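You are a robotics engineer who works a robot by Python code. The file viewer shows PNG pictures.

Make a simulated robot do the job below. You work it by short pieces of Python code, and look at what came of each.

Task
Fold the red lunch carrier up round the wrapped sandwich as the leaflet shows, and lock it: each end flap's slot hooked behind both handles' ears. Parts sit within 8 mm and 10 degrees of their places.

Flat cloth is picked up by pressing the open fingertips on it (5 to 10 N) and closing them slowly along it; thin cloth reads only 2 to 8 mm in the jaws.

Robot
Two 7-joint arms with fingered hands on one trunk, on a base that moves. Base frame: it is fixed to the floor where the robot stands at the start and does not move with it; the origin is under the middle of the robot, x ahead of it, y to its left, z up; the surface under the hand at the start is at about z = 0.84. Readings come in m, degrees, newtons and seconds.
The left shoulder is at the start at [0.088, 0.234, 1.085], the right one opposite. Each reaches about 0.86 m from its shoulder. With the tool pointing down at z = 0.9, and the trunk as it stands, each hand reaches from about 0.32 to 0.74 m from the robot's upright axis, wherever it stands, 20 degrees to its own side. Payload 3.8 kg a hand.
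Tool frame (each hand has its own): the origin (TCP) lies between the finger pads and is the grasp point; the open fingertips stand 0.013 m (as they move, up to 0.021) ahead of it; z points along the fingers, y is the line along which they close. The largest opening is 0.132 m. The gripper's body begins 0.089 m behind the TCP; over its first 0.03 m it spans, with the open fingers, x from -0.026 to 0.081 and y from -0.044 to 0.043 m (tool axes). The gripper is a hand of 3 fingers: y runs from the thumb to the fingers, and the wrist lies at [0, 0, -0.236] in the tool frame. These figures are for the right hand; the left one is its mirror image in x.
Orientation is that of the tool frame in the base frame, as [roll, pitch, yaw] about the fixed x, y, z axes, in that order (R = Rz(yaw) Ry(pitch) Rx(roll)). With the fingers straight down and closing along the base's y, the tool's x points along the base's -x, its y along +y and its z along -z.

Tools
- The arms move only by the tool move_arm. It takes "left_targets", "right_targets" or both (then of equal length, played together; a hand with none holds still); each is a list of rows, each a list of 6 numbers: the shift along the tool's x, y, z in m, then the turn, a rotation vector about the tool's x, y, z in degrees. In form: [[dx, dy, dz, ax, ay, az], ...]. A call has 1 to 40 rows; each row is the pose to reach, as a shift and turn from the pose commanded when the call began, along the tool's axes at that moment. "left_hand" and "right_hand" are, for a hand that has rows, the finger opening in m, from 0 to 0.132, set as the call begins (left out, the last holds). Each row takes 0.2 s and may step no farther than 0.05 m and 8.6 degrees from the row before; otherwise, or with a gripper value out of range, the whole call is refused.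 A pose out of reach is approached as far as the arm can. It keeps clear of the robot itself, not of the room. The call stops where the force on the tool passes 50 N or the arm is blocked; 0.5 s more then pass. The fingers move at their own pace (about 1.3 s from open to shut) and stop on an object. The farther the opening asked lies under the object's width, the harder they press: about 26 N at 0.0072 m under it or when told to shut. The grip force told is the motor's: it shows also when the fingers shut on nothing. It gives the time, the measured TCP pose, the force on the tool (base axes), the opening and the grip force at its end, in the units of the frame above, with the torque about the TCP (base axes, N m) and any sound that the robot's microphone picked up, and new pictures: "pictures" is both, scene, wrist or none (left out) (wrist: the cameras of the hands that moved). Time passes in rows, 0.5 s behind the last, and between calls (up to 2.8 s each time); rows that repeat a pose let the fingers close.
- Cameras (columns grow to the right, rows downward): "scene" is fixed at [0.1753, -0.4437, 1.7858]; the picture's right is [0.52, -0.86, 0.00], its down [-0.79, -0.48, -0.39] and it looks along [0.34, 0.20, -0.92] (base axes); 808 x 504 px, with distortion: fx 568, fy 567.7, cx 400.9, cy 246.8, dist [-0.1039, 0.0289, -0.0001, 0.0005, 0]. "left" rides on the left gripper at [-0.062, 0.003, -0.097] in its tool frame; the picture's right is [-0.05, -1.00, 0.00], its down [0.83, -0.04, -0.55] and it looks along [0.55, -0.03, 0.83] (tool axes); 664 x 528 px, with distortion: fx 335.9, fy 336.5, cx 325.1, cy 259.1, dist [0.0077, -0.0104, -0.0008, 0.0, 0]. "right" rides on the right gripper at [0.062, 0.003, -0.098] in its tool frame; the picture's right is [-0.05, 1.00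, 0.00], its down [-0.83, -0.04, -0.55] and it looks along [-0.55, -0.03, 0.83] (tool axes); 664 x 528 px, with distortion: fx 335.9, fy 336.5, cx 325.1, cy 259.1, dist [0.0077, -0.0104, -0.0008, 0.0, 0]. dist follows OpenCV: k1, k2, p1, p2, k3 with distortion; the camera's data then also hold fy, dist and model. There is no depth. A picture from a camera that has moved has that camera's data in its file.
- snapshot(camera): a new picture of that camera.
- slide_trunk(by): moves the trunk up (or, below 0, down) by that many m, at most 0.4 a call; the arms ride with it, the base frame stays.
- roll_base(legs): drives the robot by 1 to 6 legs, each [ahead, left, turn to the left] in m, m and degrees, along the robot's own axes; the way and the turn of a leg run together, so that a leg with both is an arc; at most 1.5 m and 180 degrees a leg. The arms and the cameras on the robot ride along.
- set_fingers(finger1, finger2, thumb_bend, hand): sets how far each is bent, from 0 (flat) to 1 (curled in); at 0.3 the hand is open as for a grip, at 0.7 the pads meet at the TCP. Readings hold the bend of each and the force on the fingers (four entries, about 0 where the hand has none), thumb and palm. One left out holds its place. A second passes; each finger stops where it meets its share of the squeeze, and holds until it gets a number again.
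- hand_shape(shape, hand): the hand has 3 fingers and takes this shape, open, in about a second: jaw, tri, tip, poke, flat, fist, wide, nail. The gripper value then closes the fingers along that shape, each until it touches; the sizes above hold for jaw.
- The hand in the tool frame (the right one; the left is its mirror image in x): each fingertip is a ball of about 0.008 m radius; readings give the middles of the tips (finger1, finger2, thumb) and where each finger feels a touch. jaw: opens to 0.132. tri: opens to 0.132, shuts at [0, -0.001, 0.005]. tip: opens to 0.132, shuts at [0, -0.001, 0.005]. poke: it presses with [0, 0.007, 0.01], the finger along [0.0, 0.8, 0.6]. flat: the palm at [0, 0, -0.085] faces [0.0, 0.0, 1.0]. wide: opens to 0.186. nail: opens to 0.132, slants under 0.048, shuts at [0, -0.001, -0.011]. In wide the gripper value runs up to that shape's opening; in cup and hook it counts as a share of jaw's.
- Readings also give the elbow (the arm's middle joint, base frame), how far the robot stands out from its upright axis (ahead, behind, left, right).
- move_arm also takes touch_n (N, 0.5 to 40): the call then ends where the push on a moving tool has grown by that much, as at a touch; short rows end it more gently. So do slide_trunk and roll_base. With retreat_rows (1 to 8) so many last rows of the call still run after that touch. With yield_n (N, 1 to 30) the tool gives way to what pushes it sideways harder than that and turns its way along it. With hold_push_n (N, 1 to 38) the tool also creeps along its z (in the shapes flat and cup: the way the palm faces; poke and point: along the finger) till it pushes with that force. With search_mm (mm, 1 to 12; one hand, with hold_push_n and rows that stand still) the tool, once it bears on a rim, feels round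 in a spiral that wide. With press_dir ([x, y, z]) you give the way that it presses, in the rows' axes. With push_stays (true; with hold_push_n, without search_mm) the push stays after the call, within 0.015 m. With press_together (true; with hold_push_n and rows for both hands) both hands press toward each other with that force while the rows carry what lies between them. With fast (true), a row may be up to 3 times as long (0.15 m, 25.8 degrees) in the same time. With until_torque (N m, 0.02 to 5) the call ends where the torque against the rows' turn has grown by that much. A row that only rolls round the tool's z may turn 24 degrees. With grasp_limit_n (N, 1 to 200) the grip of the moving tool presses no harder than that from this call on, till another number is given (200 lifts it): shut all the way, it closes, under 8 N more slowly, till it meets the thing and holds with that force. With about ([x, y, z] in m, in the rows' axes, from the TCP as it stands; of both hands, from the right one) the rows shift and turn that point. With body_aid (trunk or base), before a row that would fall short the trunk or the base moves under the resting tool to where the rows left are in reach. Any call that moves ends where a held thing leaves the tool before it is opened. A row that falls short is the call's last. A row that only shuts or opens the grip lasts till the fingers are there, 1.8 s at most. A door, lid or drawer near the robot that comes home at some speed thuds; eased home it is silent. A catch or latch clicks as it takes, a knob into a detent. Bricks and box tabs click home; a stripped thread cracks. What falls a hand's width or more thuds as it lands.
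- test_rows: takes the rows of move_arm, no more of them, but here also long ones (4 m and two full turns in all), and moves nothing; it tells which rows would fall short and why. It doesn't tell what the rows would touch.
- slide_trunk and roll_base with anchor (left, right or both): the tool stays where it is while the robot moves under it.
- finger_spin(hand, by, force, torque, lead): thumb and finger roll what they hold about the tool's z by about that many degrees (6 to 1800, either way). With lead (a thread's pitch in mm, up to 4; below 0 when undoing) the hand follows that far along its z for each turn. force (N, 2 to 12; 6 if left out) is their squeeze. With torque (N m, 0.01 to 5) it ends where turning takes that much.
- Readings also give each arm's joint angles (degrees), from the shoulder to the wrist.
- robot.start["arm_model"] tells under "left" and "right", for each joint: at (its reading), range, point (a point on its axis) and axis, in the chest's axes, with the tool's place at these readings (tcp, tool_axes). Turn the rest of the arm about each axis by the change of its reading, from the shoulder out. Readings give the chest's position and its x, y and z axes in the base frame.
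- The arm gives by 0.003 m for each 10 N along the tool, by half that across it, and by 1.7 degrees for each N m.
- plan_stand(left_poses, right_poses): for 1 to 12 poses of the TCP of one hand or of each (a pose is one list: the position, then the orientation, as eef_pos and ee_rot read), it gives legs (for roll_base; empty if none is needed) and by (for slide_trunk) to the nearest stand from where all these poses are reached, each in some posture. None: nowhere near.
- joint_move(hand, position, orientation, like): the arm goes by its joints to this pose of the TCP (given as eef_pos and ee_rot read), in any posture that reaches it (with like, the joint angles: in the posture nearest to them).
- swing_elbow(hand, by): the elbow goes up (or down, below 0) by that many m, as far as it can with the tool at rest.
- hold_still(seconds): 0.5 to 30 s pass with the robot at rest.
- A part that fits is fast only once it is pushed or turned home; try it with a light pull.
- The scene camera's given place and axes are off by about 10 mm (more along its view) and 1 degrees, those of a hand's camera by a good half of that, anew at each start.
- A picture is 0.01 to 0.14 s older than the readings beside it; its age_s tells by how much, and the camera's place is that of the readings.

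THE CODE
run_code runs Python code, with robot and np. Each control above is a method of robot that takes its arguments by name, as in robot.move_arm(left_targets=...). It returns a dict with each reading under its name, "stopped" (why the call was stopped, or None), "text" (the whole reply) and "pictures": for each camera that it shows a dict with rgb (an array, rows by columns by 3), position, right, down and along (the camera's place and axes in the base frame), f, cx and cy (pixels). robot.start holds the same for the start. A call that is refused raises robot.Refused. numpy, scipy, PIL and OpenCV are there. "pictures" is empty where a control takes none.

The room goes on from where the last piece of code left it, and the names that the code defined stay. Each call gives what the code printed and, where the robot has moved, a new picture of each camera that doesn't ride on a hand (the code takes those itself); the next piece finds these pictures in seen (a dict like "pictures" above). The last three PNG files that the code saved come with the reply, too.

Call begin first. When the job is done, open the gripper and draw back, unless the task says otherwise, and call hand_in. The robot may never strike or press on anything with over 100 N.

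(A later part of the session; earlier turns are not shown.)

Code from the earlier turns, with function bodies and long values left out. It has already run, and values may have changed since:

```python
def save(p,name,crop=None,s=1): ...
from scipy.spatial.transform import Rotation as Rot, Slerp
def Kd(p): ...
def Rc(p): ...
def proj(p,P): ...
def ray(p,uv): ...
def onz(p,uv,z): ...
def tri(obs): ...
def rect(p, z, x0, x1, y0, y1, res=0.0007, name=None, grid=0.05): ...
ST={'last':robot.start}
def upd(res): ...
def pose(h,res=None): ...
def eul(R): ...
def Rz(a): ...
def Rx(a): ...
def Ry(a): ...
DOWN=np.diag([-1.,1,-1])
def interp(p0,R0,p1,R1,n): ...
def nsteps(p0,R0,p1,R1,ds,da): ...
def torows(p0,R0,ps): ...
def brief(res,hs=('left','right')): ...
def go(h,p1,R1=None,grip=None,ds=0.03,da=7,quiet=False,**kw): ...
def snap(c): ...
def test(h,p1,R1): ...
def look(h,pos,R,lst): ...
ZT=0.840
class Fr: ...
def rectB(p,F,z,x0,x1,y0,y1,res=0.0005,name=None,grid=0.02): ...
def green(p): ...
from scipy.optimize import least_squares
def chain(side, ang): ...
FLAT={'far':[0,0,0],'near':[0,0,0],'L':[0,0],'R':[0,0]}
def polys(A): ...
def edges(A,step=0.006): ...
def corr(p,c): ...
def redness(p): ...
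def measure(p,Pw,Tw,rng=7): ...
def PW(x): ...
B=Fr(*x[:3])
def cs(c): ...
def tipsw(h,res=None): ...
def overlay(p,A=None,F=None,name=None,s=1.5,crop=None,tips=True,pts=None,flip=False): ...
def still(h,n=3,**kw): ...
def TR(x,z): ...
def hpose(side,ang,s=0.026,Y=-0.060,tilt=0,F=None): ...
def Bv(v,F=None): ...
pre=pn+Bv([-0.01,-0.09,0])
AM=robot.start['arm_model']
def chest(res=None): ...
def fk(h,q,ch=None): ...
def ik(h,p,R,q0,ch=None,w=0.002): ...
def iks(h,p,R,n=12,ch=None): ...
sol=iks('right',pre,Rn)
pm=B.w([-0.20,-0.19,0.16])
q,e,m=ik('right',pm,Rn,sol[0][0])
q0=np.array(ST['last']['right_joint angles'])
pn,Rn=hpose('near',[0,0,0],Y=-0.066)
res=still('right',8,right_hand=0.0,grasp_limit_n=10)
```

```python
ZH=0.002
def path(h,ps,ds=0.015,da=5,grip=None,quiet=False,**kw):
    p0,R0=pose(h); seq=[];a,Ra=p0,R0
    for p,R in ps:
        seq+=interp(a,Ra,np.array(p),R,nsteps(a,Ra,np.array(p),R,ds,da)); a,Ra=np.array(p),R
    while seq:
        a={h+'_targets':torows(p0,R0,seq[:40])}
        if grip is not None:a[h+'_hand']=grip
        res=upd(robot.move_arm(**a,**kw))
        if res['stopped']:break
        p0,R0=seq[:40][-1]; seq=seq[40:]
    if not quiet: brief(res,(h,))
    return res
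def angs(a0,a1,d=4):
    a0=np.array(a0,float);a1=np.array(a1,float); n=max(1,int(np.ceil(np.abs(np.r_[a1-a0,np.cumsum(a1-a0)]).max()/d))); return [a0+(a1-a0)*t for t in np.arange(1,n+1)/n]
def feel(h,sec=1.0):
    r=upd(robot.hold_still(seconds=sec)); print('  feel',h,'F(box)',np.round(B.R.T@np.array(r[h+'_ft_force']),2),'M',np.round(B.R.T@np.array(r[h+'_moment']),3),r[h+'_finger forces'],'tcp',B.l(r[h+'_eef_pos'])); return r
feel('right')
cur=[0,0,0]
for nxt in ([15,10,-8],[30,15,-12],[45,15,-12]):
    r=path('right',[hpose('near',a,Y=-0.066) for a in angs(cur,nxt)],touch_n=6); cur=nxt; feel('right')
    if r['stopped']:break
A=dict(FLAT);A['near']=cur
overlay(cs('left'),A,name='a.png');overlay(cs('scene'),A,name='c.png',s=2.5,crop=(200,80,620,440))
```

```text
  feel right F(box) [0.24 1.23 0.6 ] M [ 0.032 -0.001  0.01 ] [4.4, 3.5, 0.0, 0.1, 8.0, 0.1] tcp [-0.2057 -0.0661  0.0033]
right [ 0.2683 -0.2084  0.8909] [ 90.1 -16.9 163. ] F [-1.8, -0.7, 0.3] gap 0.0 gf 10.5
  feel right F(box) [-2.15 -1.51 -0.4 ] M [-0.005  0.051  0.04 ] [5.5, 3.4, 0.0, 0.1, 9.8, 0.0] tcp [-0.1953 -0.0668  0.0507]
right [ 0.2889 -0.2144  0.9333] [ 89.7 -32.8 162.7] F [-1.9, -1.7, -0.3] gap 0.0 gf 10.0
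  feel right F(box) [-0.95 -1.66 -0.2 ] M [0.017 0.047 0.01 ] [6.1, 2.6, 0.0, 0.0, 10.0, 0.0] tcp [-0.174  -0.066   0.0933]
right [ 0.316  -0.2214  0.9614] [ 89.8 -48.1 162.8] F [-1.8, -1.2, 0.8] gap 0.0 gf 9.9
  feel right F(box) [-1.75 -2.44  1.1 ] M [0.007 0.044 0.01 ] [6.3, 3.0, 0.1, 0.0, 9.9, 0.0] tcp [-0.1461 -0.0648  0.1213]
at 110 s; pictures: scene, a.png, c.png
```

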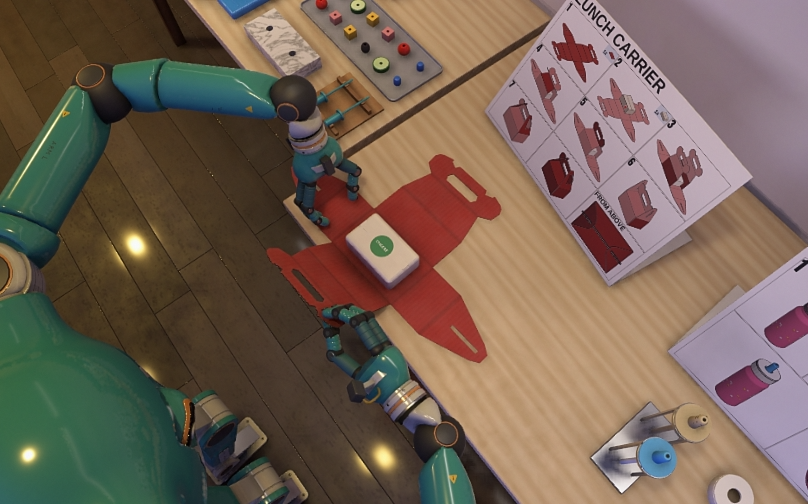

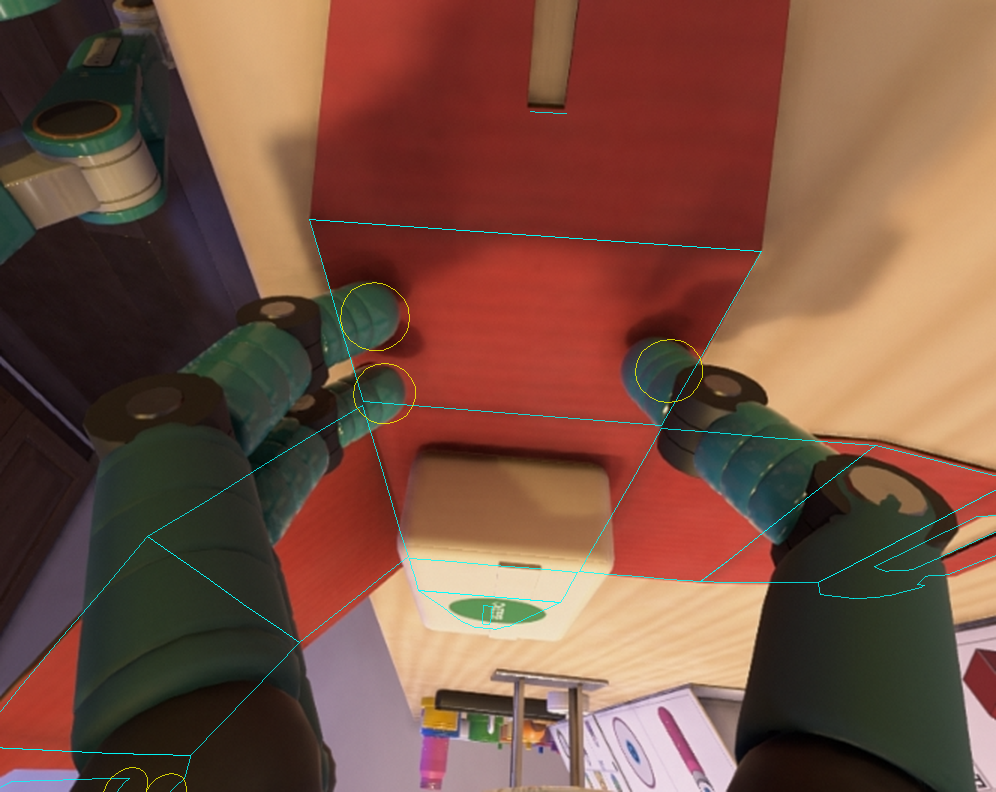

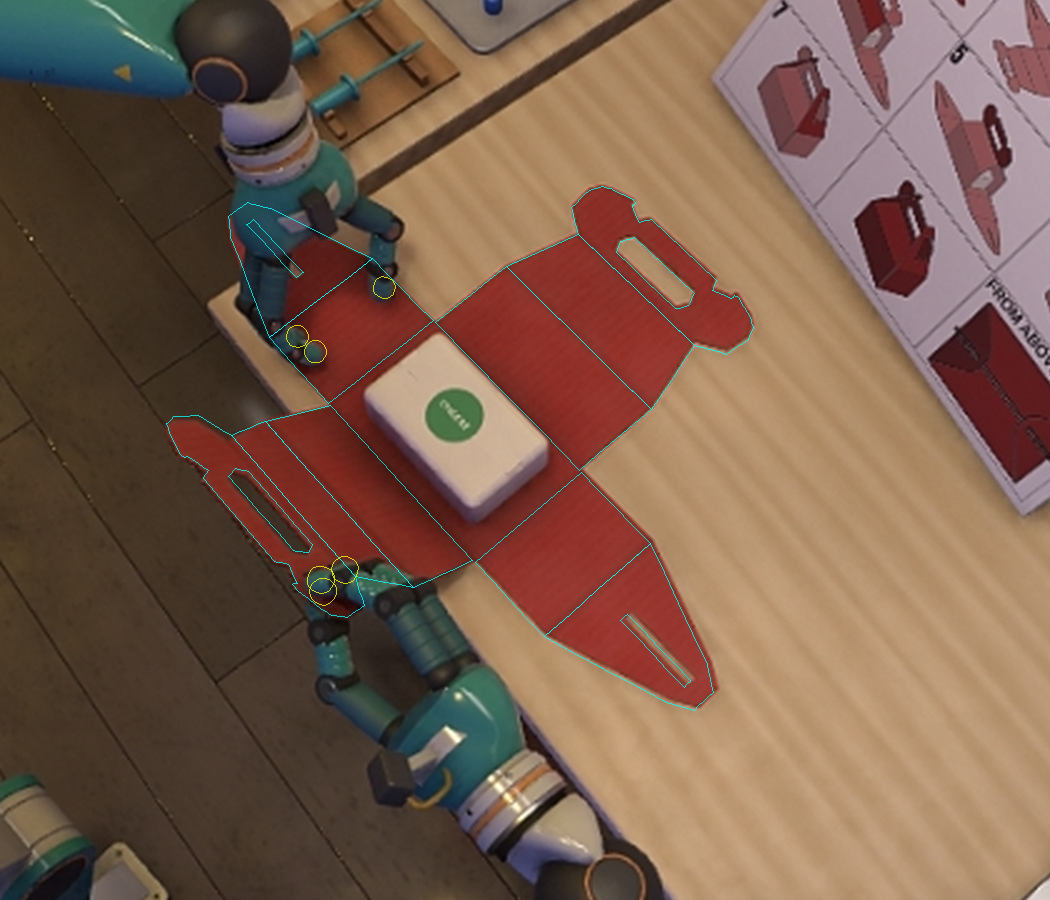

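```python
for nxt in ([70,15,-12],[90,15,-12],[105,15,-12]):
    r=path('right',[hpose('near',a,Y=-0.066) for a in angs(cur,nxt)],touch_n=6); cur=nxt; feel('right')
    if r['stopped']:break
A['near']=cur
overlay(cs('left'),A,name='a.png')
still('right',5,right_hand=0.10); feel('right')
overlay(cs('right'),A,name='b.png');overlay(cs('scene'),A,name='c.png',s=2.5,crop=(200,80,620,440))
```

```text
right [ 0.3729 -0.2421  0.9927] [ 90.  -73.4 162.7] F [-0.7, -0.3, 0.8] gap 0.0 gf 9.7
  feel right F(box) [-0.65 -0.94  1.8 ] M [ 0.01   0.035 -0.03 ] [5.9, 2.9, 0.0, 0.0, 9.4, 0.1] tcp [-0.0856 -0.0673  0.1527]
right [ 0.4236 -0.256   0.9967] [-88.6 -87.  -18.9] F [0.1, 0.6, 6.1] gap 0.0 gf 10.1
  feel right F(box) [-0.99 -0.52  6.6 ] M [0.01  0.035 0.02 ] [5.5, 3.0, 0.0, 0.0, 9.4, 0.1] tcp [-0.0331 -0.0655  0.1567]
right [ 0.4596 -0.2676  0.9873] [-89.9 -72.3 -17.4] F [1.8, 0.5, 7.7] gap 0.0 gf 9.8
  feel right F(box) [1.89 1.33 7.6 ] M [-0.021  0.067 -0.02 ] [5.6, 2.1, 0.0, 0.1, 8.7, 0.0] tcp [ 0.0048 -0.0658  0.1474]
right [ 0.4603 -0.2665  0.9899] [-90.  -72.3 -17.3] F [-0.1, -0.2, 0.0] gap 0.0994 gf 0.0
  feel right F(box) [-1.23 -0.07 -0.2 ] M [ 0.013 -0.007  0.   ] [0.1, 0.0, 0.0, 0.0, 0.1, 0.1] tcp [ 0.005  -0.0645  0.1499]
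at 125 s; pictures: scene, a.png, b.png, c.png
```

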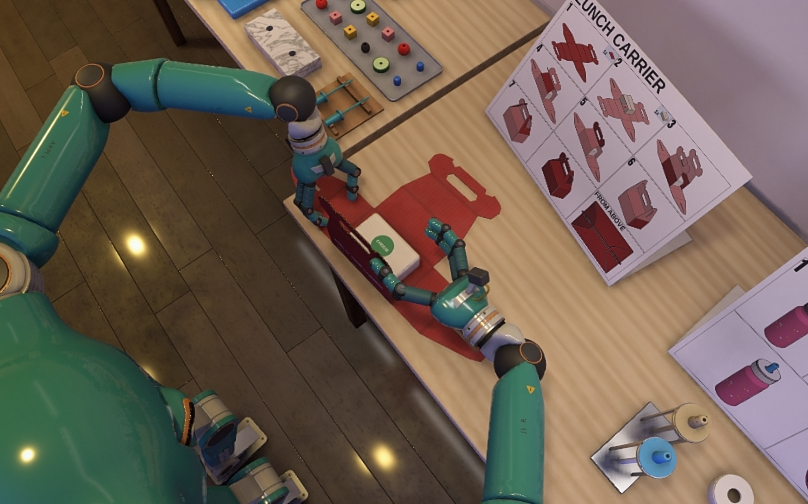

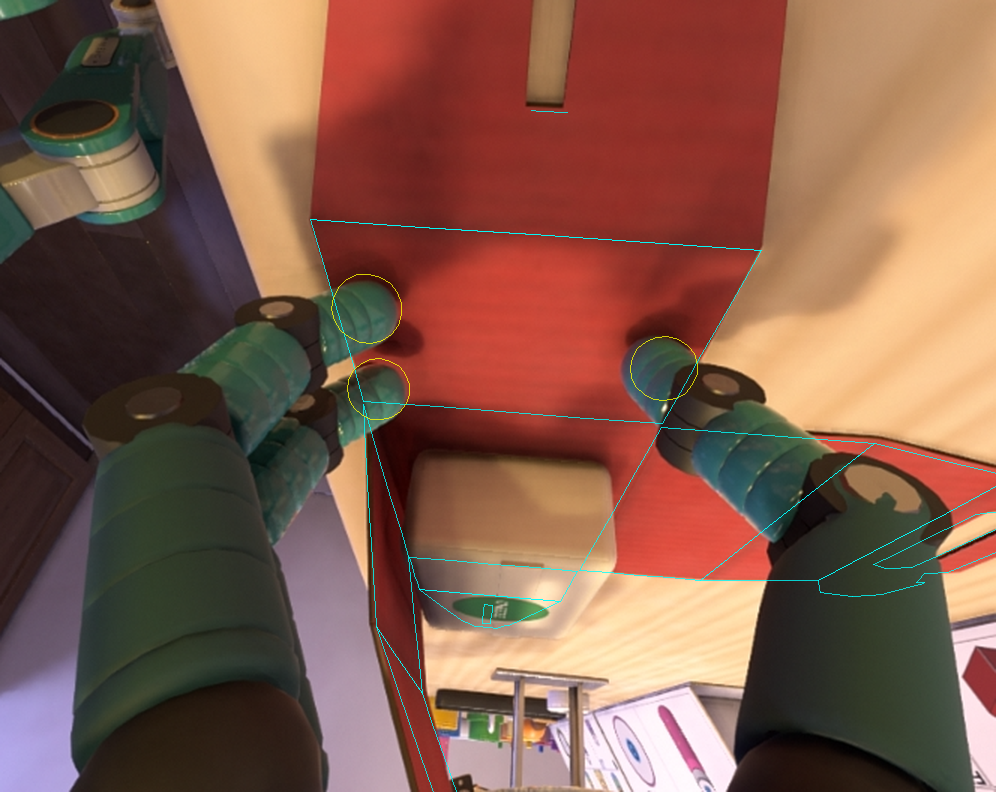

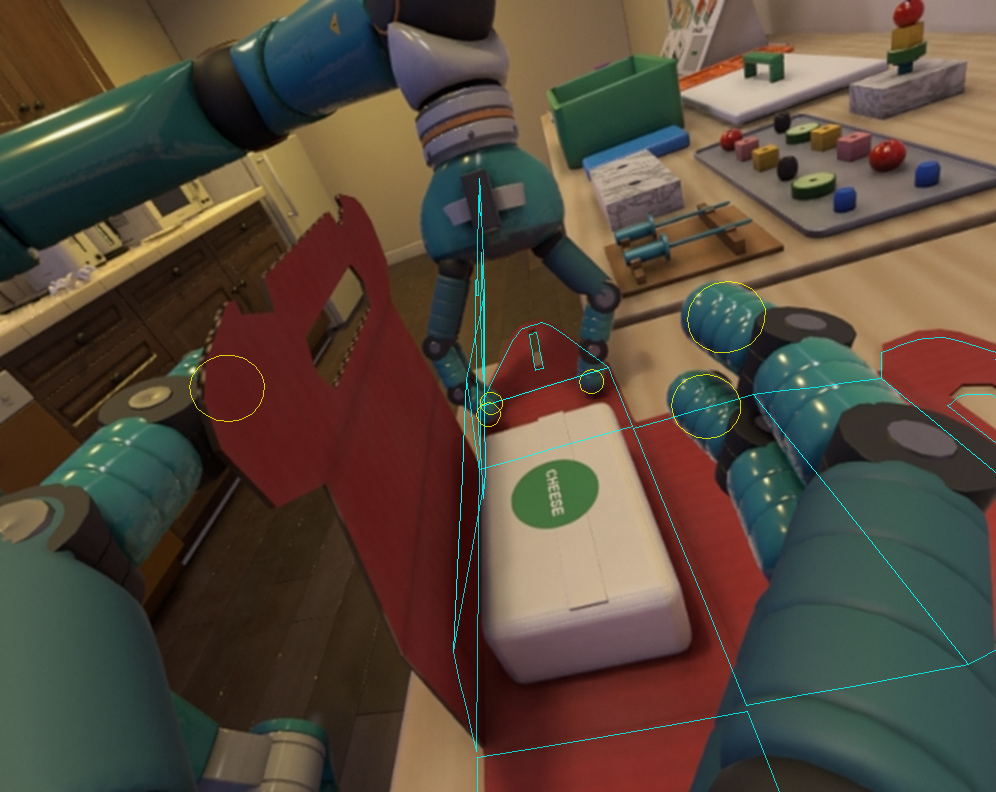

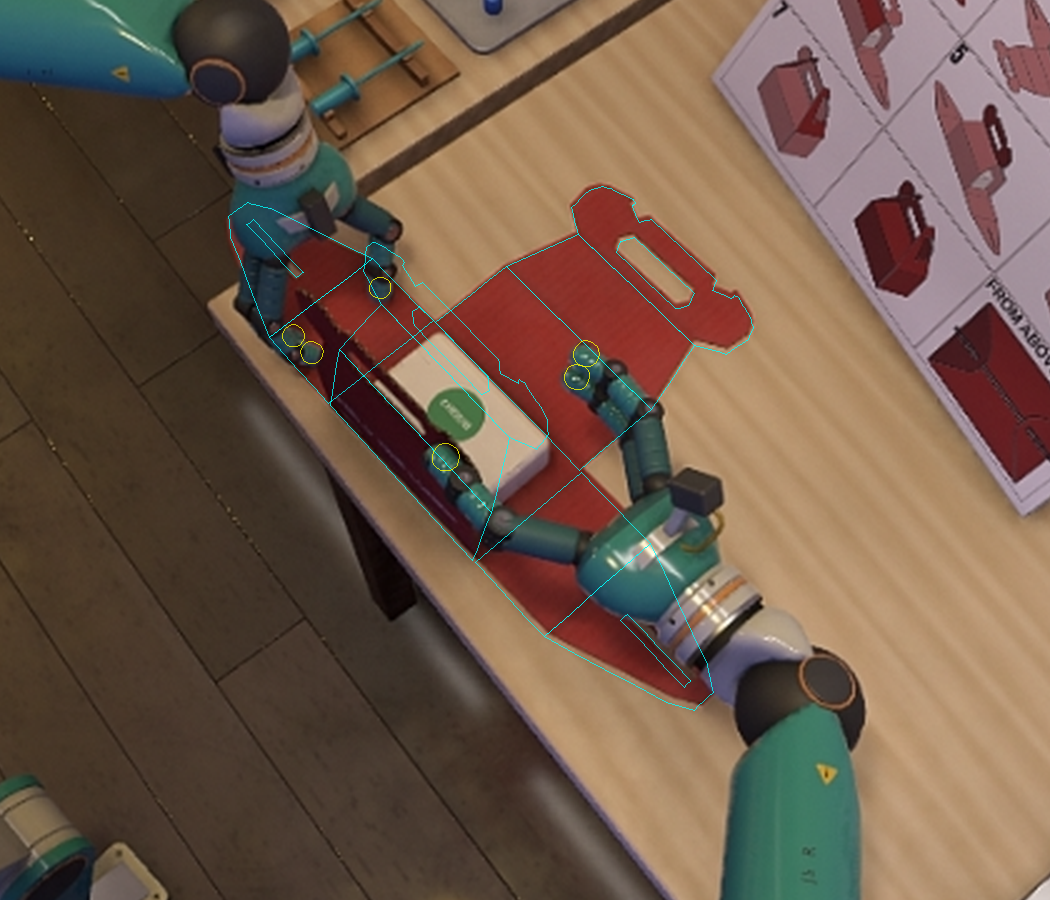

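```python
for nxt in ([90,5,-5],[75,0,0]):
    r=path('right',[hpose('near',a,Y=-0.066) for a in angs(cur,nxt)]); cur=nxt; feel('right')
    A['near']=cur
    overlay(cs('right'),A,name='a%d.png'%nxt[0])
```

```text
right [ 0.4138 -0.2541  0.9884] [-79.9 -89.6 -27.8] F [0.3, -0.3, -0.2] gap 0.0994 gf 0.1
  feel right F(box) [ 0.46 -0.8  -0.5 ] M [-0.003  0.01  -0.02 ] [0.0, 0.1, 0.0, 0.1, 0.0, 0.0] tcp [-0.0429 -0.0664  0.1485]
right [ 0.3665 -0.2414  0.9927] [ 90.6 -74.7 161.9] F [0.0, -0.2, 0.4] gap 0.0994 gf 0.2
  feel right F(box) [ 0.54  0.27 -0.4 ] M [-0.009  0.029  0.   ] [0.1, 0.0, 0.1, 0.1, 0.0, 0.0] tcp [-0.092  -0.0686  0.1526]
at 131 s; pictures: scene, a90.png, a75.png
```

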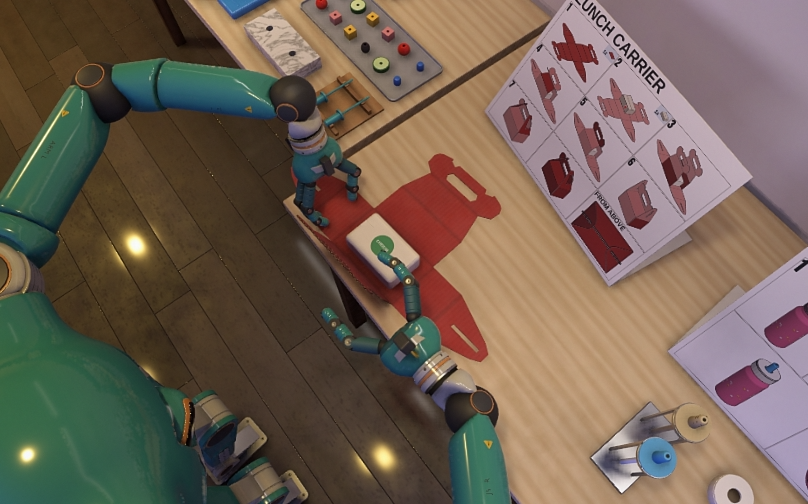

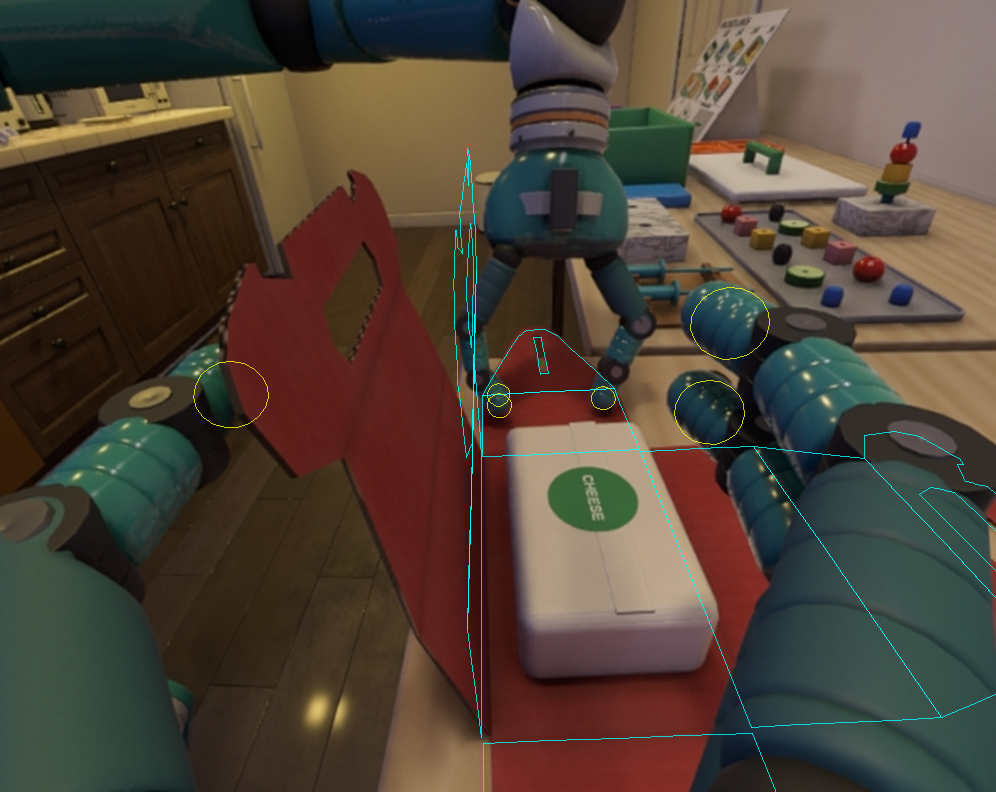

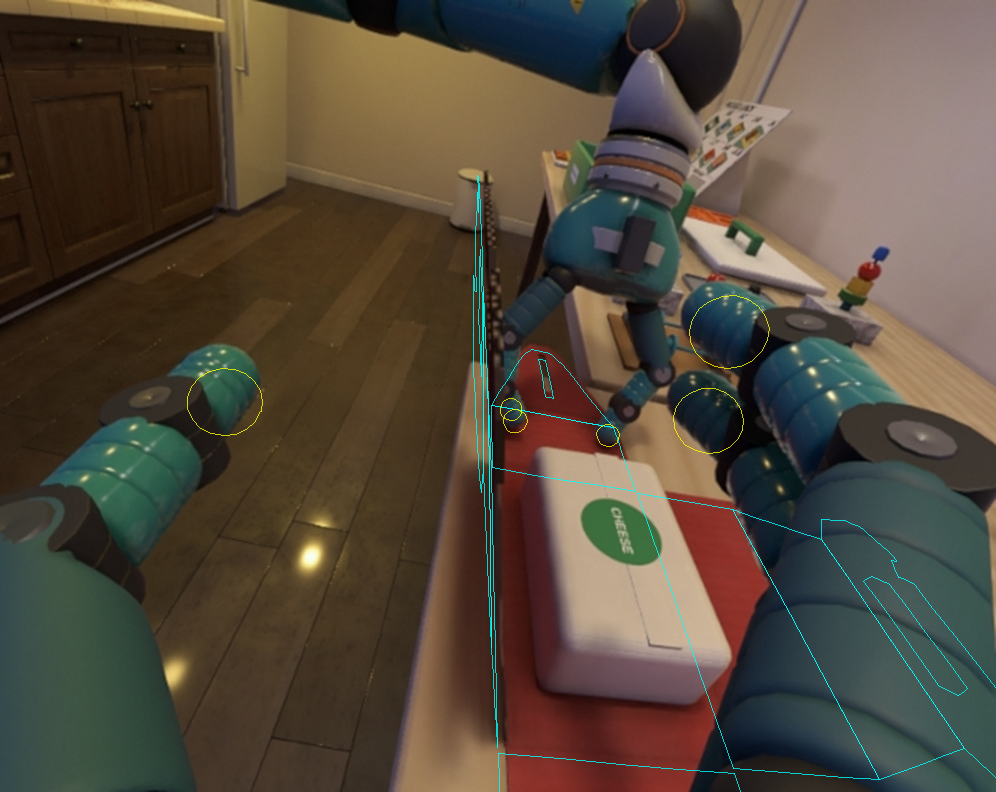

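```python
p0,R0_=pose('right')
go('right',p0+Bv([0,-0.08,0.01]),R0_)
Rnail=Rz(B.a-90)@DOWN
q=np.array(ST['last']['right_joint angles'])
for P,R in ((B.w([0.05,-0.17,0.15]),B.R@TR([0,.7,.7],[0,.7,-.7])),(B.w([0.22,0,0.08]),Rnail),(B.w([0.22,0,0.0]),Rnail)):
    q,e,m=ik('right',P,R,q); print(np.round(q),e,m,B.l(fk('right',q)[2][3]))
sol=iks('right',B.w([0.22,0,0.0]),Rnail)
p0,R0_=pose('right')
print(robot.test_rows(right_targets=torows(p0,R0_,[(B.w([0.05,-0.17,0.15]),B.R@TR([0,.7,.7],[0,.7,-.7])),(B.w([0.22,-0.05,0.08]),Rnail),(B.w([0.22,0,0.0]),Rnail)]))['text'])
res=upd(robot.hand_shape(shape='nail',hand='right')); print(res['right_fingertips'])
res=still('right',4,right_hand=0.031); print(res['right_fingertips'],res['right_bend'])
overlay(cs('right'),None,name='a.png')
```

```text
right [ 0.3432 -0.3175  1.0026] [ 90.7 -74.7 161.8] F [0.1, 0.3, 0.0] gap 0.0994 gf 0.2
[ 145.   61. -142.   70.    7.   66.  172.] 0.0005868735925063991 1.0371007874709903e-07 [-0.2309 -0.38    0.4104]
[ 124.   14. -147.    4.   -6.   75.  172.] 1.1167991946886628 2.842170943040401e-14 [-0.1624 -0.1542  0.2596]
[ 118.   13. -147.    6.   -5.   67.  172.] 1.0838262239482155 2.5579538487363607e-12 [-0.1626 -0.1584  0.224 ]
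right hand would fall short: row 2, 3 (row 2: joint 3, 7 at its end (1 is at the shoulder); short by 0.184 m and 38.0 degrees; no clear posture reaches the last pose from here; it does with the base 0.2 m ahead and 0.0 to the left; with body_aid the robot looks for a place from which the rows are in reach)
right fingertips at the last pose, as now bent (base frame): [[0.743, -0.272, 0.834], [0.736, -0.295, 0.834], [0.628, -0.249, 0.835]]
[[0.0125, 0.073, 0.0061], [-0.0117, 0.0748, 0.0054], [-0.0005, -0.0752, 0.0039]]
right [ 0.3432 -0.3174  1.0026] [ 90.7 -74.6 161.9] F [0.7, 0.6, 0.0] gap 0.0318 gf 0.0
[[0.0121, 0.0232, -0.0106], [-0.0127, 0.0237, -0.0106], [-0.0006, -0.0249, -0.0115]] [0.65, 0.66, 0.5]
at 136 s; pictures: scene, a.png
```

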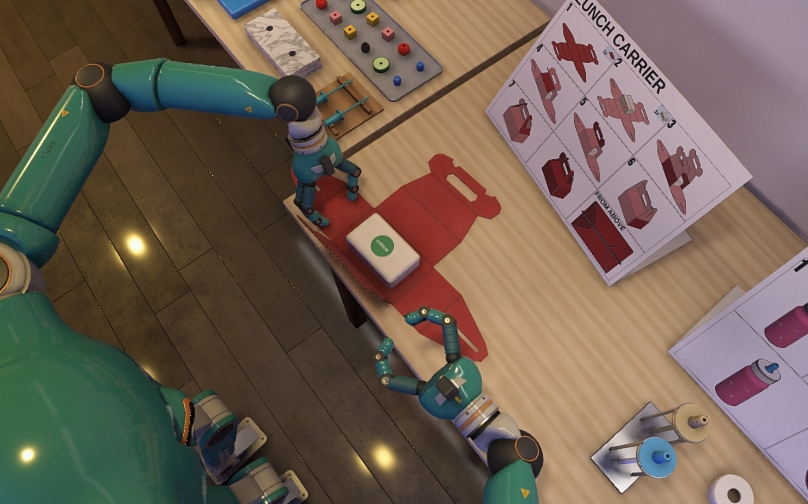

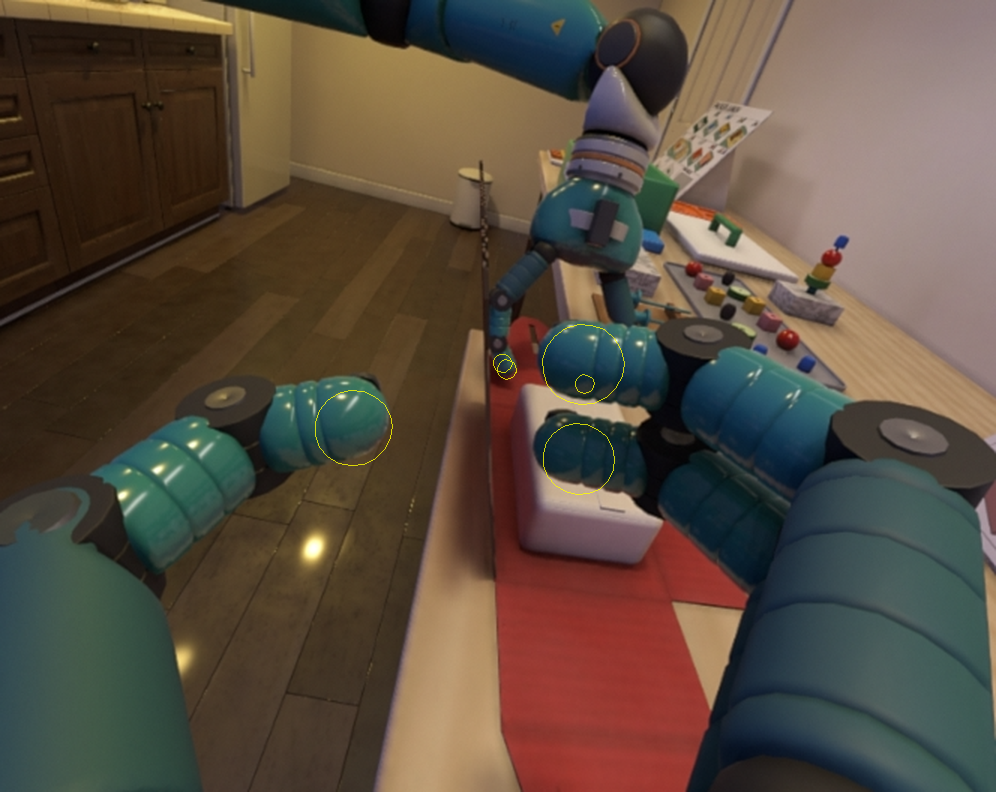

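```python
c,C=chest()
for adv,lat in ((0.15,0.0),(0.17,0.06)):
    ch=(c+Bv([adv,lat,0]),C); print('==',adv,lat)
    for yaw in(-90,90):
        print('nail',yaw); iks('right',B.w([0.22,0,0.0]),Rz(B.a+yaw)@DOWN,ch=ch,n=16)
    print('side far 30'); iks('right',*hpose('far',[30,0,0],Y=-0.066),ch=ch,n=16)
    print('side far 105'); iks('right',*hpose('far',[105,0,0],Y=-0.066),ch=ch,n=16)
    print('left'); iks('left',*pose('left'),ch=ch)
print(ST['last']['left_joint angles'],ST['last']['right_joint angles'])
```

```text
== 0.15 0.0
nail -90
[112.  22. -71.  46.  85. -90.  47.] margin 25 elbow [-0.0046 -0.1976  0.2367]
[ 119.   24.  -88.   46.  -78.   83. -133.] margin 32 elbow [-0.0048 -0.1951  0.2667]
[107.  19. -55.  45.  70. -97.  46.] margin 18 elbow [-0.0077 -0.1922  0.2096]
[ 101.   13.  -34.   45.   48. -105.   41.] margin 10 elbow [-0.0162 -0.1743  0.1788]
[ 105.  -16.   49.   45.  138.  107. -172.] margin 0 elbow [-0.0657 -0.0601  0.1719]
nail 90
[119.  23. -90.  46. -76.  82.  46.] margin 33 elbow [-0.0051 -0.1939  0.2703]
[113. -19.  73.  45. 118. 100.   3.] margin 4 elbow [-0.0738 -0.0398  0.1975]
[ 116.   23.  -80.   46.   95.  -86. -133.] margin 29 elbow [-0.0042 -0.1971  0.2534]
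[126. -19. 109.  45.  91.  88.  -0.] margin 4 elbow [-0.0775 -0.0273  0.2462]
side far 30
[  65.   41.  -22.   69.  -45.   70. -112.] margin 45 elbow [-0.1026 -0.3855  0.0624]
[ 63.  29.  -2.  69. 115. -81.  76.] margin 34 elbow [-0.108  -0.338   0.0263]
[ 108.   57. -115.   70. -141.  -68.   19.] margin 23 elbow [-0.0432 -0.394   0.2508]
[  72.   50.  -42.   70.  -25.   63. -123.] margin 49 elbow [-0.0924 -0.413   0.1057]
side far 105
[  41.   30.    7.  119.  -70.   74. -150.] margin 22 elbow [-0.214  -0.3759 -0.0325]
[ 95.  87. -88. 121.  26.  40. 125.] margin 23 elbow [-0.1612 -0.514   0.2756]
[ 41.  35.   4. 119. 113. -69.  28.] margin 25 elbow [-0.2151 -0.4004 -0.0192]
[ 109.   87. -106.  121. -146.  -43.  -63.] margin 18 elbow [-0.1512 -0.5034  0.3035]
left
[ 99.  77. -72. 125. -78.  66.  68.] margin 19 elbow [-0.1105  0.4745  0.2725]
[  93.   75.  -64.  125.  100.  -70. -111.] margin 19 elbow [-0.1108  0.476   0.2527]
[-42. 144.  62. 116. -58.  47.  53.] margin 3 elbow [-0.1341  0.4281  0.3739]
[157. -22. 147. 124. -90. -84. 117.] margin 0 elbow [-0.1477 -0.0187  0.3617]
== 0.17 0.06
nail -90
[111.  37. -76.  65.  91. -88.  52.] margin 27 elbow [ 0.0152 -0.2178  0.2486]
[ 117.   38.  -89.   65.  -79.   81. -128.] margin 34 elbow [ 0.0147 -0.2132  0.2795]
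[ 106.  -23.   67.   65.  -61. -106.  -11.] margin 0 elbow [-0.0692  0.028   0.1657]
nail 90
[118.  37. -91.  65. -77.  80.  51.] margin 35 elbow [ 0.0145 -0.2119  0.284 ]
[107. -23.  67.  65. 119. 106. -11.] margin 0 elbow [-0.0692  0.0281  0.166 ]
[131. -22. 117.  65. -94. -85. 165.] margin 1 elbow [-0.0736  0.0508  0.2611]
[ 114.   37.  -83.   65.   96.  -84. -128.] margin 31 elbow [ 0.0152 -0.216   0.2653]
side far 30
[  60.   48.  -20.   72.  -39.   73. -114.] margin 42 elbow [-0.108  -0.3649  0.0681]
[ 58.  35.   1.  72. 120. -85.  75.] margin 30 elbow [-0.1096 -0.3158  0.0253]
[ 106.   65. -114.   73. -145.  -72.   19.] margin 19 elbow [-0.0477 -0.3714  0.2554]
side far 105
[  36.   32.   17.  120.  -63.   81. -152.] margin 20 elbow [-0.2229 -0.3373 -0.0329]
[ 84.  97. -80. 122.  21.  49. 129.] margin 22 elbow [-0.1924 -0.4778  0.2849]
[ 34.  38.  13. 120. 122. -74.  25.] margin 24 elbow [-0.2295 -0.3676 -0.0154]
[ 100.   97.  -98.  122. -155.  -50.  -56.] margin 9 elbow [-0.185  -0.472   0.3022]
left
[104.  67. -74. 127. -83.  65.  81.] margin 17 elbow [-0.0523  0.4943  0.268 ]
[100.  66. -69. 127.  96. -69. -98.] margin 17 elbow [-0.0525  0.4953  0.2525]
[102.9, 61.1, -72.2, 87.5, -72.9, 74.7, 46.5] [84.8, 90.4, -75.4, 106.1, 15.4, 55.8, 139.4]
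at 136 s; pictures: none, as the robot has not moved
```

```python
p0,R0_=pose('left'); go('left',p0+[0,0,0.05]+Bv([0,0.01,0]),R0_,ds=0.015)
go('left',B.w([-0.10,0.16,0.09]),R0_)
p0,R0_=pose('right'); go('right',p0+Bv([0,-0.02,0.05]),R0_)
res=upd(robot.roll_base(legs=[[0.14,0,0]])); brief(res); print(res['robot x, y, heading'],res['stands out'])
def hold_left(F=None):
    F=F or B
    R=F.R@TR([0,-np.cos(np.radians(20)),np.sin(np.radians(20))],[0,-np.sin(np.radians(20)),-np.cos(np.radians(20))])@Rx(-2.6)
    go('left',F.w([0,0.122,0.06]),R); go('left',F.w([0,0.122,0.023]),R,ds=0.01)
    res=still('left',7,hold_push_n=6,push_stays=True,press_dir=list(R.T@np.array([0,0,-1.])))
    print(F.l(tipsw('left')),res['left_finger forces'])
hold_left()
overlay(cs('left'),A,name='a.png')
```

```text
left [ 0.514  -0.0744  0.9082] [ 176.8  -19.7 -107.4] F [0.8, -0.6, -0.3] gap 0.054 gf 0.0
left [ 0.4257 -0.0215  0.9295] [ 176.9  -19.6 -107.3] F [0.3, 0.4, 0.0] gap 0.054 gf 0.0
right [ 0.3378 -0.3359  1.052 ] [ 91.1 -74.7 161.4] F [-0.7, -0.4, 0.7] gap 0.0318 gf 0.1
left [ 0.5649 -0.0655  0.9274] [ 176.3  -19.7 -107.4] F [1.5, 1.0, -0.9] gap 0.054 gf 0.1
right [ 0.4772 -0.3801  1.0507] [ 90.7 -74.9 161.7] F [1.0, -0.6, 0.1] gap 0.0318 gf 0.1
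[0.0787, -0.0761, -17.4] [0.549, 0.28, 0.545, 0.604]
left [ 0.5085 -0.0871  0.9015] [ 177.6  -19.9 -107.5] F [0.2, 1.3, -0.3] gap 0.054 gf 0.1
left [ 0.5108 -0.0872  0.8634] [ 177.4  -20.  -107.6] F [-1.1, 0.5, 0.1] gap 0.054 gf 0.0
left [ 0.5113 -0.0876  0.8588] [ 177.2  -19.9 -107.4] F [-0.8, -0.5, 5.5] gap 0.0546 gf 0.1
[[-0.0358  0.1313  0.0121]
 [-0.0348  0.1094  0.019 ]
 [ 0.0353  0.1194  0.0139]] [4.9, 0.0, 0.0, 0.0, 0.0, 0.0]
at 145 s; pictures: scene, a.png
```

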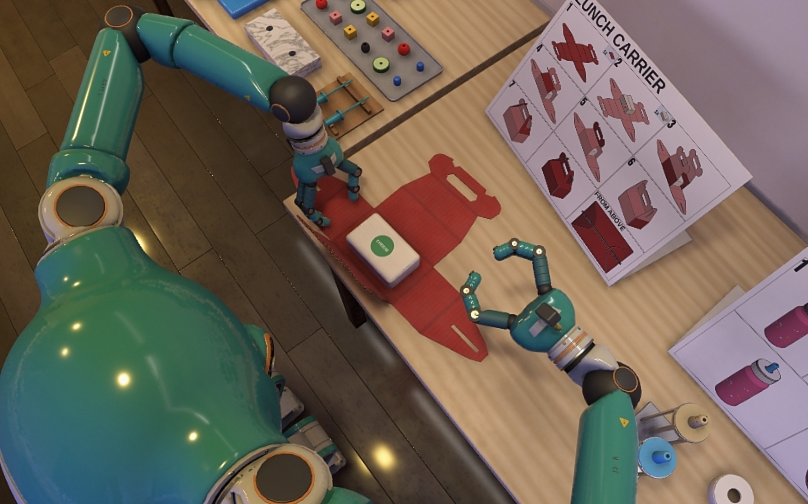

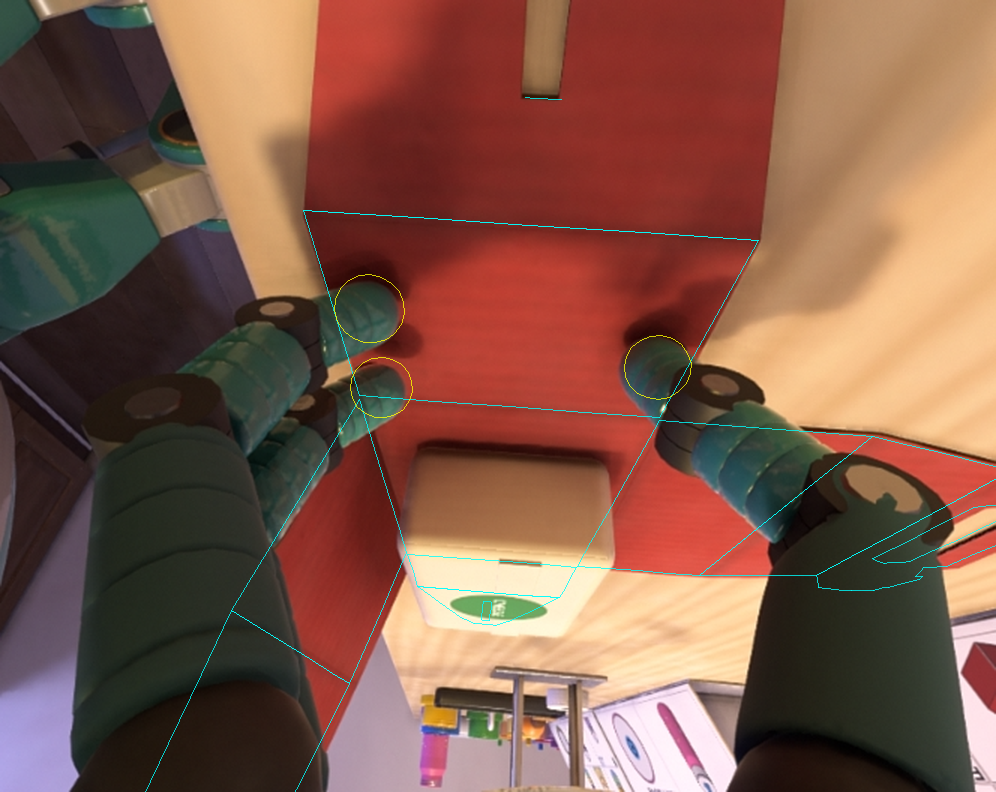

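```python
def hold_left(F=None,roll=-3.4):
    F=F or B
    R=F.R@TR([0,-np.cos(np.radians(20)),np.sin(np.radians(20))],[0,-np.sin(np.radians(20)),-np.cos(np.radians(20))])@Rx(roll)
    go('left',F.w([0,0.122,0.03]),R,quiet=True); go('left',F.w([0,0.122,0.022]),R,ds=0.01,quiet=True)
    res=still('left',7,hold_push_n=6,push_stays=True,press_dir=list(R.T@np.array([0,0,-1.])))
    print(F.l(tipsw('left')),res['left_finger forces'])
hold_left()
RACK=[np.array([0.375,-0.712,1.02]),np.array([0.443,-0.738,1.02])]
print(B.l(RACK))
def simj(h,q1,q0=None,n=7):
    q0=np.array(ST['last'][h+'_joint angles']) if q0 is None else q0
    for t in np.linspace(0,1,n):
        p,R,pts=fk(h,q0+(q1-q0)*t); seg=np.r_[np.linspace(pts[3],pts[5],10),np.linspace(pts[5],p,8)]
        print('tcp',B.l(p),'wrist',B.l(pts[5]),'elbow',B.l(pts[3]),'rack %.3f'%min(np.linalg.norm(seg-r,axis=1).min() for r in RACK))
p0,R0_=pose('right')
go('right',B.w([0.05,-0.10,0.28]),R0_)
print(ST['last']['right_joint angles'])
pm=B.w([0.12,-0.10,0.20])
for q0 in ([112,22,-71,46,85,-90,47],[119,24,-88,46,-78,83,-133]):
    q,e,m=ik('right',pm,Rnail,np.array(q0,float)); print(np.round(q),e,m); simj('right',q)
```

```text
left [ 0.5106 -0.0868  0.8584] [ 176.7  -20.3 -107.3] F [0.7, 1.5, 6.0] gap 0.0547 gf 0.1
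[[-0.0363  0.1323  0.0111]
 [-0.0357  0.11    0.019 ]
 [ 0.0343  0.1199  0.0132]] [4.7, 0.0, 0.1, 0.0, 0.6, 0.1]
[[ 0.057  -0.5151  0.18  ]
 [ 0.1297 -0.5196  0.18  ]]
right [ 0.4932 -0.3134  1.1202] [ 90.8 -74.7 161.6] F [-0.3, 0.3, -0.7] gap 0.0318 gf 0.0
[97.8, 91.8, -69.3, 111.7, 13.3, 46.4, 158.0]
[135.  54. -85.  83. 113. -96.  58.] 0.0001484422091291895 18.87259646754785
tcp [ 0.0508 -0.1004  0.2812] wrist [ 0.0496 -0.3367  0.282 ] elbow [-0.186  -0.5197  0.3035] rack 0.182
tcp [ 0.1669 -0.0906  0.3231] wrist [ 0.0752 -0.3071  0.2993] elbow [-0.1534 -0.4999  0.3052] rack 0.192
tcp [ 0.2569 -0.0988  0.3196] wrist [ 0.0966 -0.2725  0.3206] elbow [-0.1234 -0.4749  0.3131] rack 0.204
tcp [ 0.2994 -0.1055  0.2783] wrist [ 0.1126 -0.2336  0.3457] elbow [-0.0977 -0.4454  0.3268] rack 0.219
tcp [ 0.2839 -0.1035  0.2255] wrist [ 0.1224 -0.1913  0.374 ] elbow [-0.0774 -0.412   0.3454] rack 0.237
tcp [ 0.2166 -0.0984  0.1921] wrist [ 0.125  -0.1465  0.4045] elbow [-0.0637 -0.3756  0.3679] rack 0.263
tcp [ 0.12 -0.1   0.2 ] wrist [ 0.1199 -0.1     0.4363] elbow [-0.0574 -0.3369  0.3929] rack 0.300
[ 137.   54.  -87.   83.  -65.   95. -122.] 0.0001526445119832017 20.188890370790403
tcp [ 0.0508 -0.1004  0.2812] wrist [ 0.0496 -0.3367  0.282 ] elbow [-0.186  -0.5197  0.3035] rack 0.182
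tcp [ 0.0342 -0.0772  0.262 ] wrist [ 0.0752 -0.307   0.2988] elbow [-0.1533 -0.4997  0.3057] rack 0.192
tcp [ 0.0266 -0.0634  0.2344] wrist [ 0.0968 -0.2723  0.3198] elbow [-0.1235 -0.4746  0.3144] rack 0.204
tcp [ 0.0319 -0.0602  0.2058] wrist [ 0.1129 -0.2333  0.3448] elbow [-0.0979 -0.4449  0.3292] rack 0.221
tcp [ 0.0514 -0.067   0.1849] wrist [ 0.1226 -0.191   0.3731] elbow [-0.0781 -0.4113  0.349 ] rack 0.240
tcp [ 0.0828 -0.0816  0.1806] wrist [ 0.1251 -0.1462  0.404 ] elbow [-0.0652 -0.3747  0.3727] rack 0.268
tcp [ 0.12 -0.1   0.2 ] wrist [ 0.12   -0.1001  0.4363] elbow [-0.06   -0.336   0.3989] rack 0.306
at 149 s; pictures: scene
```

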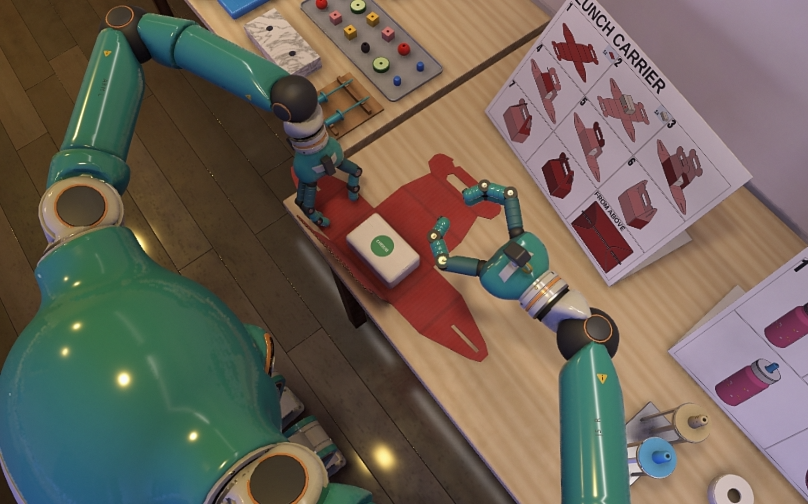

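```python
res=upd(robot.joint_move(hand='right',position=list(pm),orientation=eul(Rnail),like=list(q))); brief(res); print(res['right_joint angles'])
go('right',B.w([0.20,0.0,0.09]),Rnail)
upd(robot.hold_still(seconds=1))
def fitbox(pics,A,F,free=(),sides=None,rngs=(8,5,3),verbose=True,fixF=False):
    # fit box pose and chosen crease angles to red outline edges
    A={k:list(v) for k,v in A.items()}; x=np.r_[F.o[:2],F.a,[A[s][i] for s,i in free]]; x0=x.copy()
    def mk(x):
        AA={k:list(v) for k,v in A.items() if sides is None or k in sides}
        for (s,i),v in zip(free,x[3:]): AA[s][i]=v
        FF=Fr(*x[:3]); P,T=edges(AA); return FF.w(P),T@FF.R.T
    for rng in rngs:
        P,T=mk(x); M=[measure(p,P,T,rng) for p in pics]
        def f(x):
            P,T=mk(x); r=[((proj(p,P[m[:,0].astype(int)])-m[:,1:3])*m[:,3:5]).sum(1) for p,m in zip(pics,M) if len(m)]
            r.append((x-x0)/np.r_[[1e-6,1e-6,1e-4] if fixF else [.005,.005,2],[8]*len(free)]); return np.concatenate(r)
        o=least_squares(f,x,loss='soft_l1',f_scale=0.7,x_scale=np.r_[.001,.001,.3,[1]*len(free)]); x=o.x
    for (s,i),v in zip(free,x[3:]): A[s][i]=round(float(v),1)
    if verbose: print('n',[len(m) for m in M],'res %.2f'%np.median(abs(o.fun)),'pose',x[:3],'shift',F.l(np.r_[x[:2],ZT])*1e3,A)
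    return Fr(*x[:3]),A
pr,ps_,pl=cs('right'),cs('scene'),cs('left')
A['near']=[76,0,0]
B,_=fitbox([pr,ps_,pl],A,B,sides=('far','R','L'))
overlay(pr,A,name='a.png')
```

```text
left [ 0.5116 -0.0873  0.8593] [ 176.7  -19.9 -107.3] F [0.0, 1.1, 5.7] gap 0.0544 gf 0.1
right [ 0.5592 -0.3346  1.0411] [-179.8   -0.1   72.6] F [0.1, -0.4, 0.7] gap 0.032 gf 0.1
[137.8, 54.1, -88.3, 82.5, -64.4, 94.3, -122.6]
right [ 0.6671 -0.2635  0.9272] [-179.9    0.3   72.6] F [-0.6, -0.1, -0.4] gap 0.032 gf 0.1
n [97, 88, 52] res 0.87 pose [  0.478   -0.2027 -15.7247] shift [2.8672 1.6995 0.    ] {'far': [0, 0, 0], 'near': [76, 0, 0], 'L': [0, 0], 'R': [0, 0]}
at 158 s; pictures: scene, a.png
```

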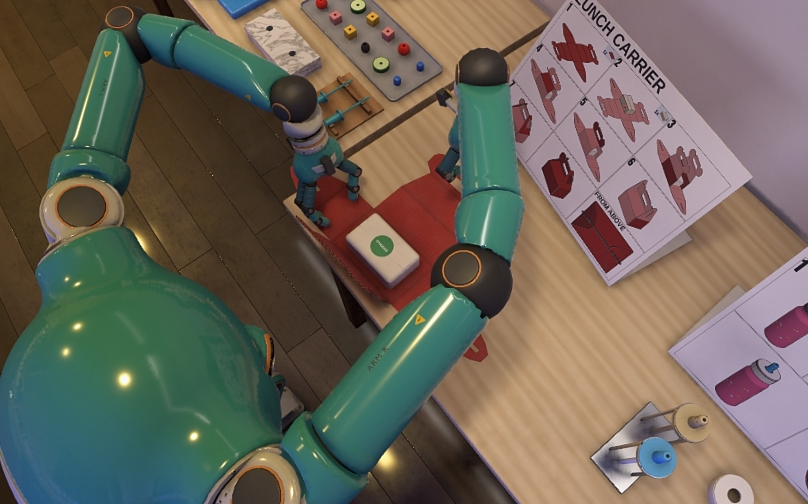

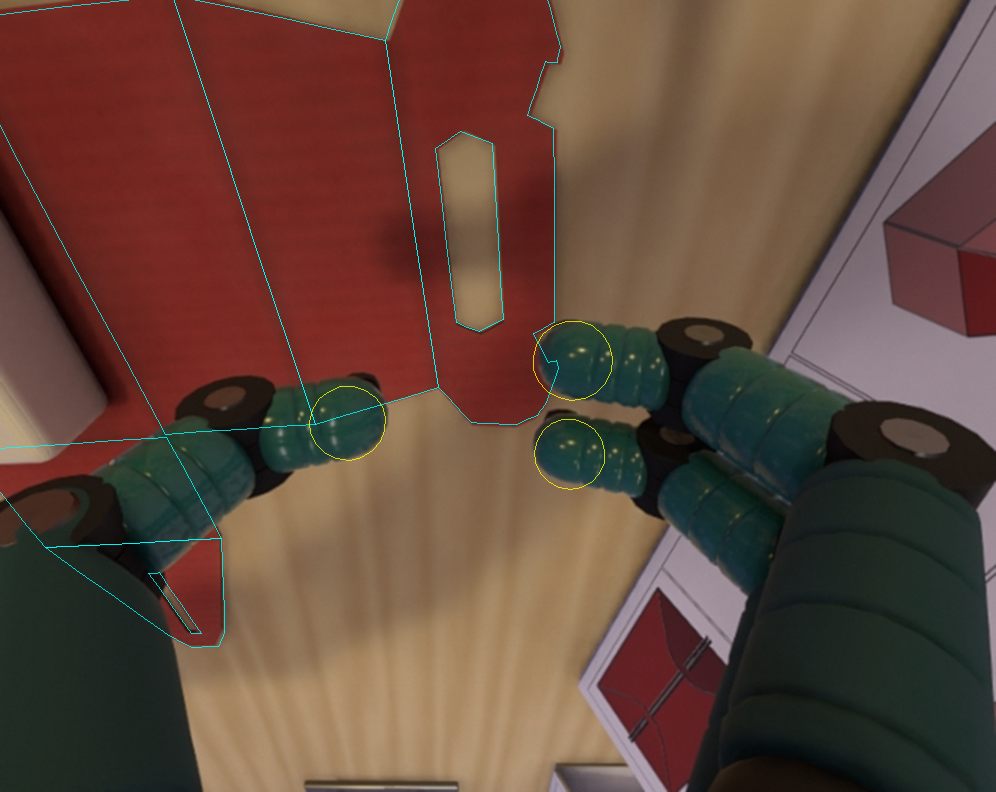

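```python
Rnail=Rz(B.a-90)@DOWN
go('right',B.w([0.2200,0.0,0.03]),Rnail,ds=0.015)
go('right',B.w([0.2200,0.0,0.008]),Rnail,ds=0.005)
res=still('right',8,hold_push_n=3)
print(B.l(tipsw('right')),res['right_finger forces'],B.l(res['right_eef_pos']))
overlay(cs('right'),A,name='a.png',s=3,crop=(150,130,500,400))
```

```text
right [ 0.6906 -0.2642  0.8711] [179.8   0.1  74.2] F [-0.8, 0.2, 0.4] gap 0.032 gf 0.1
right [ 0.6899 -0.2619  0.8484] [-179.9   -0.4   74.1] F [-0.8, -0.9, 0.1] gap 0.032 gf 0.0
right [ 0.6899 -0.2599  0.8382] [-179.8   -0.4   74.1] F [-0.6, -0.4, 0.6] gap 0.032 gf 0.1
[[ 0.2428  0.0143  0.0088]
 [ 0.2432 -0.0105  0.0086]
 [ 0.1946  0.0017  0.0098]] [0.1, 0.0, 0.0, 0.0, 0.8, 0.0] [ 0.2195  0.0023 -0.0018]
at 163 s; pictures: scene, a.png
```

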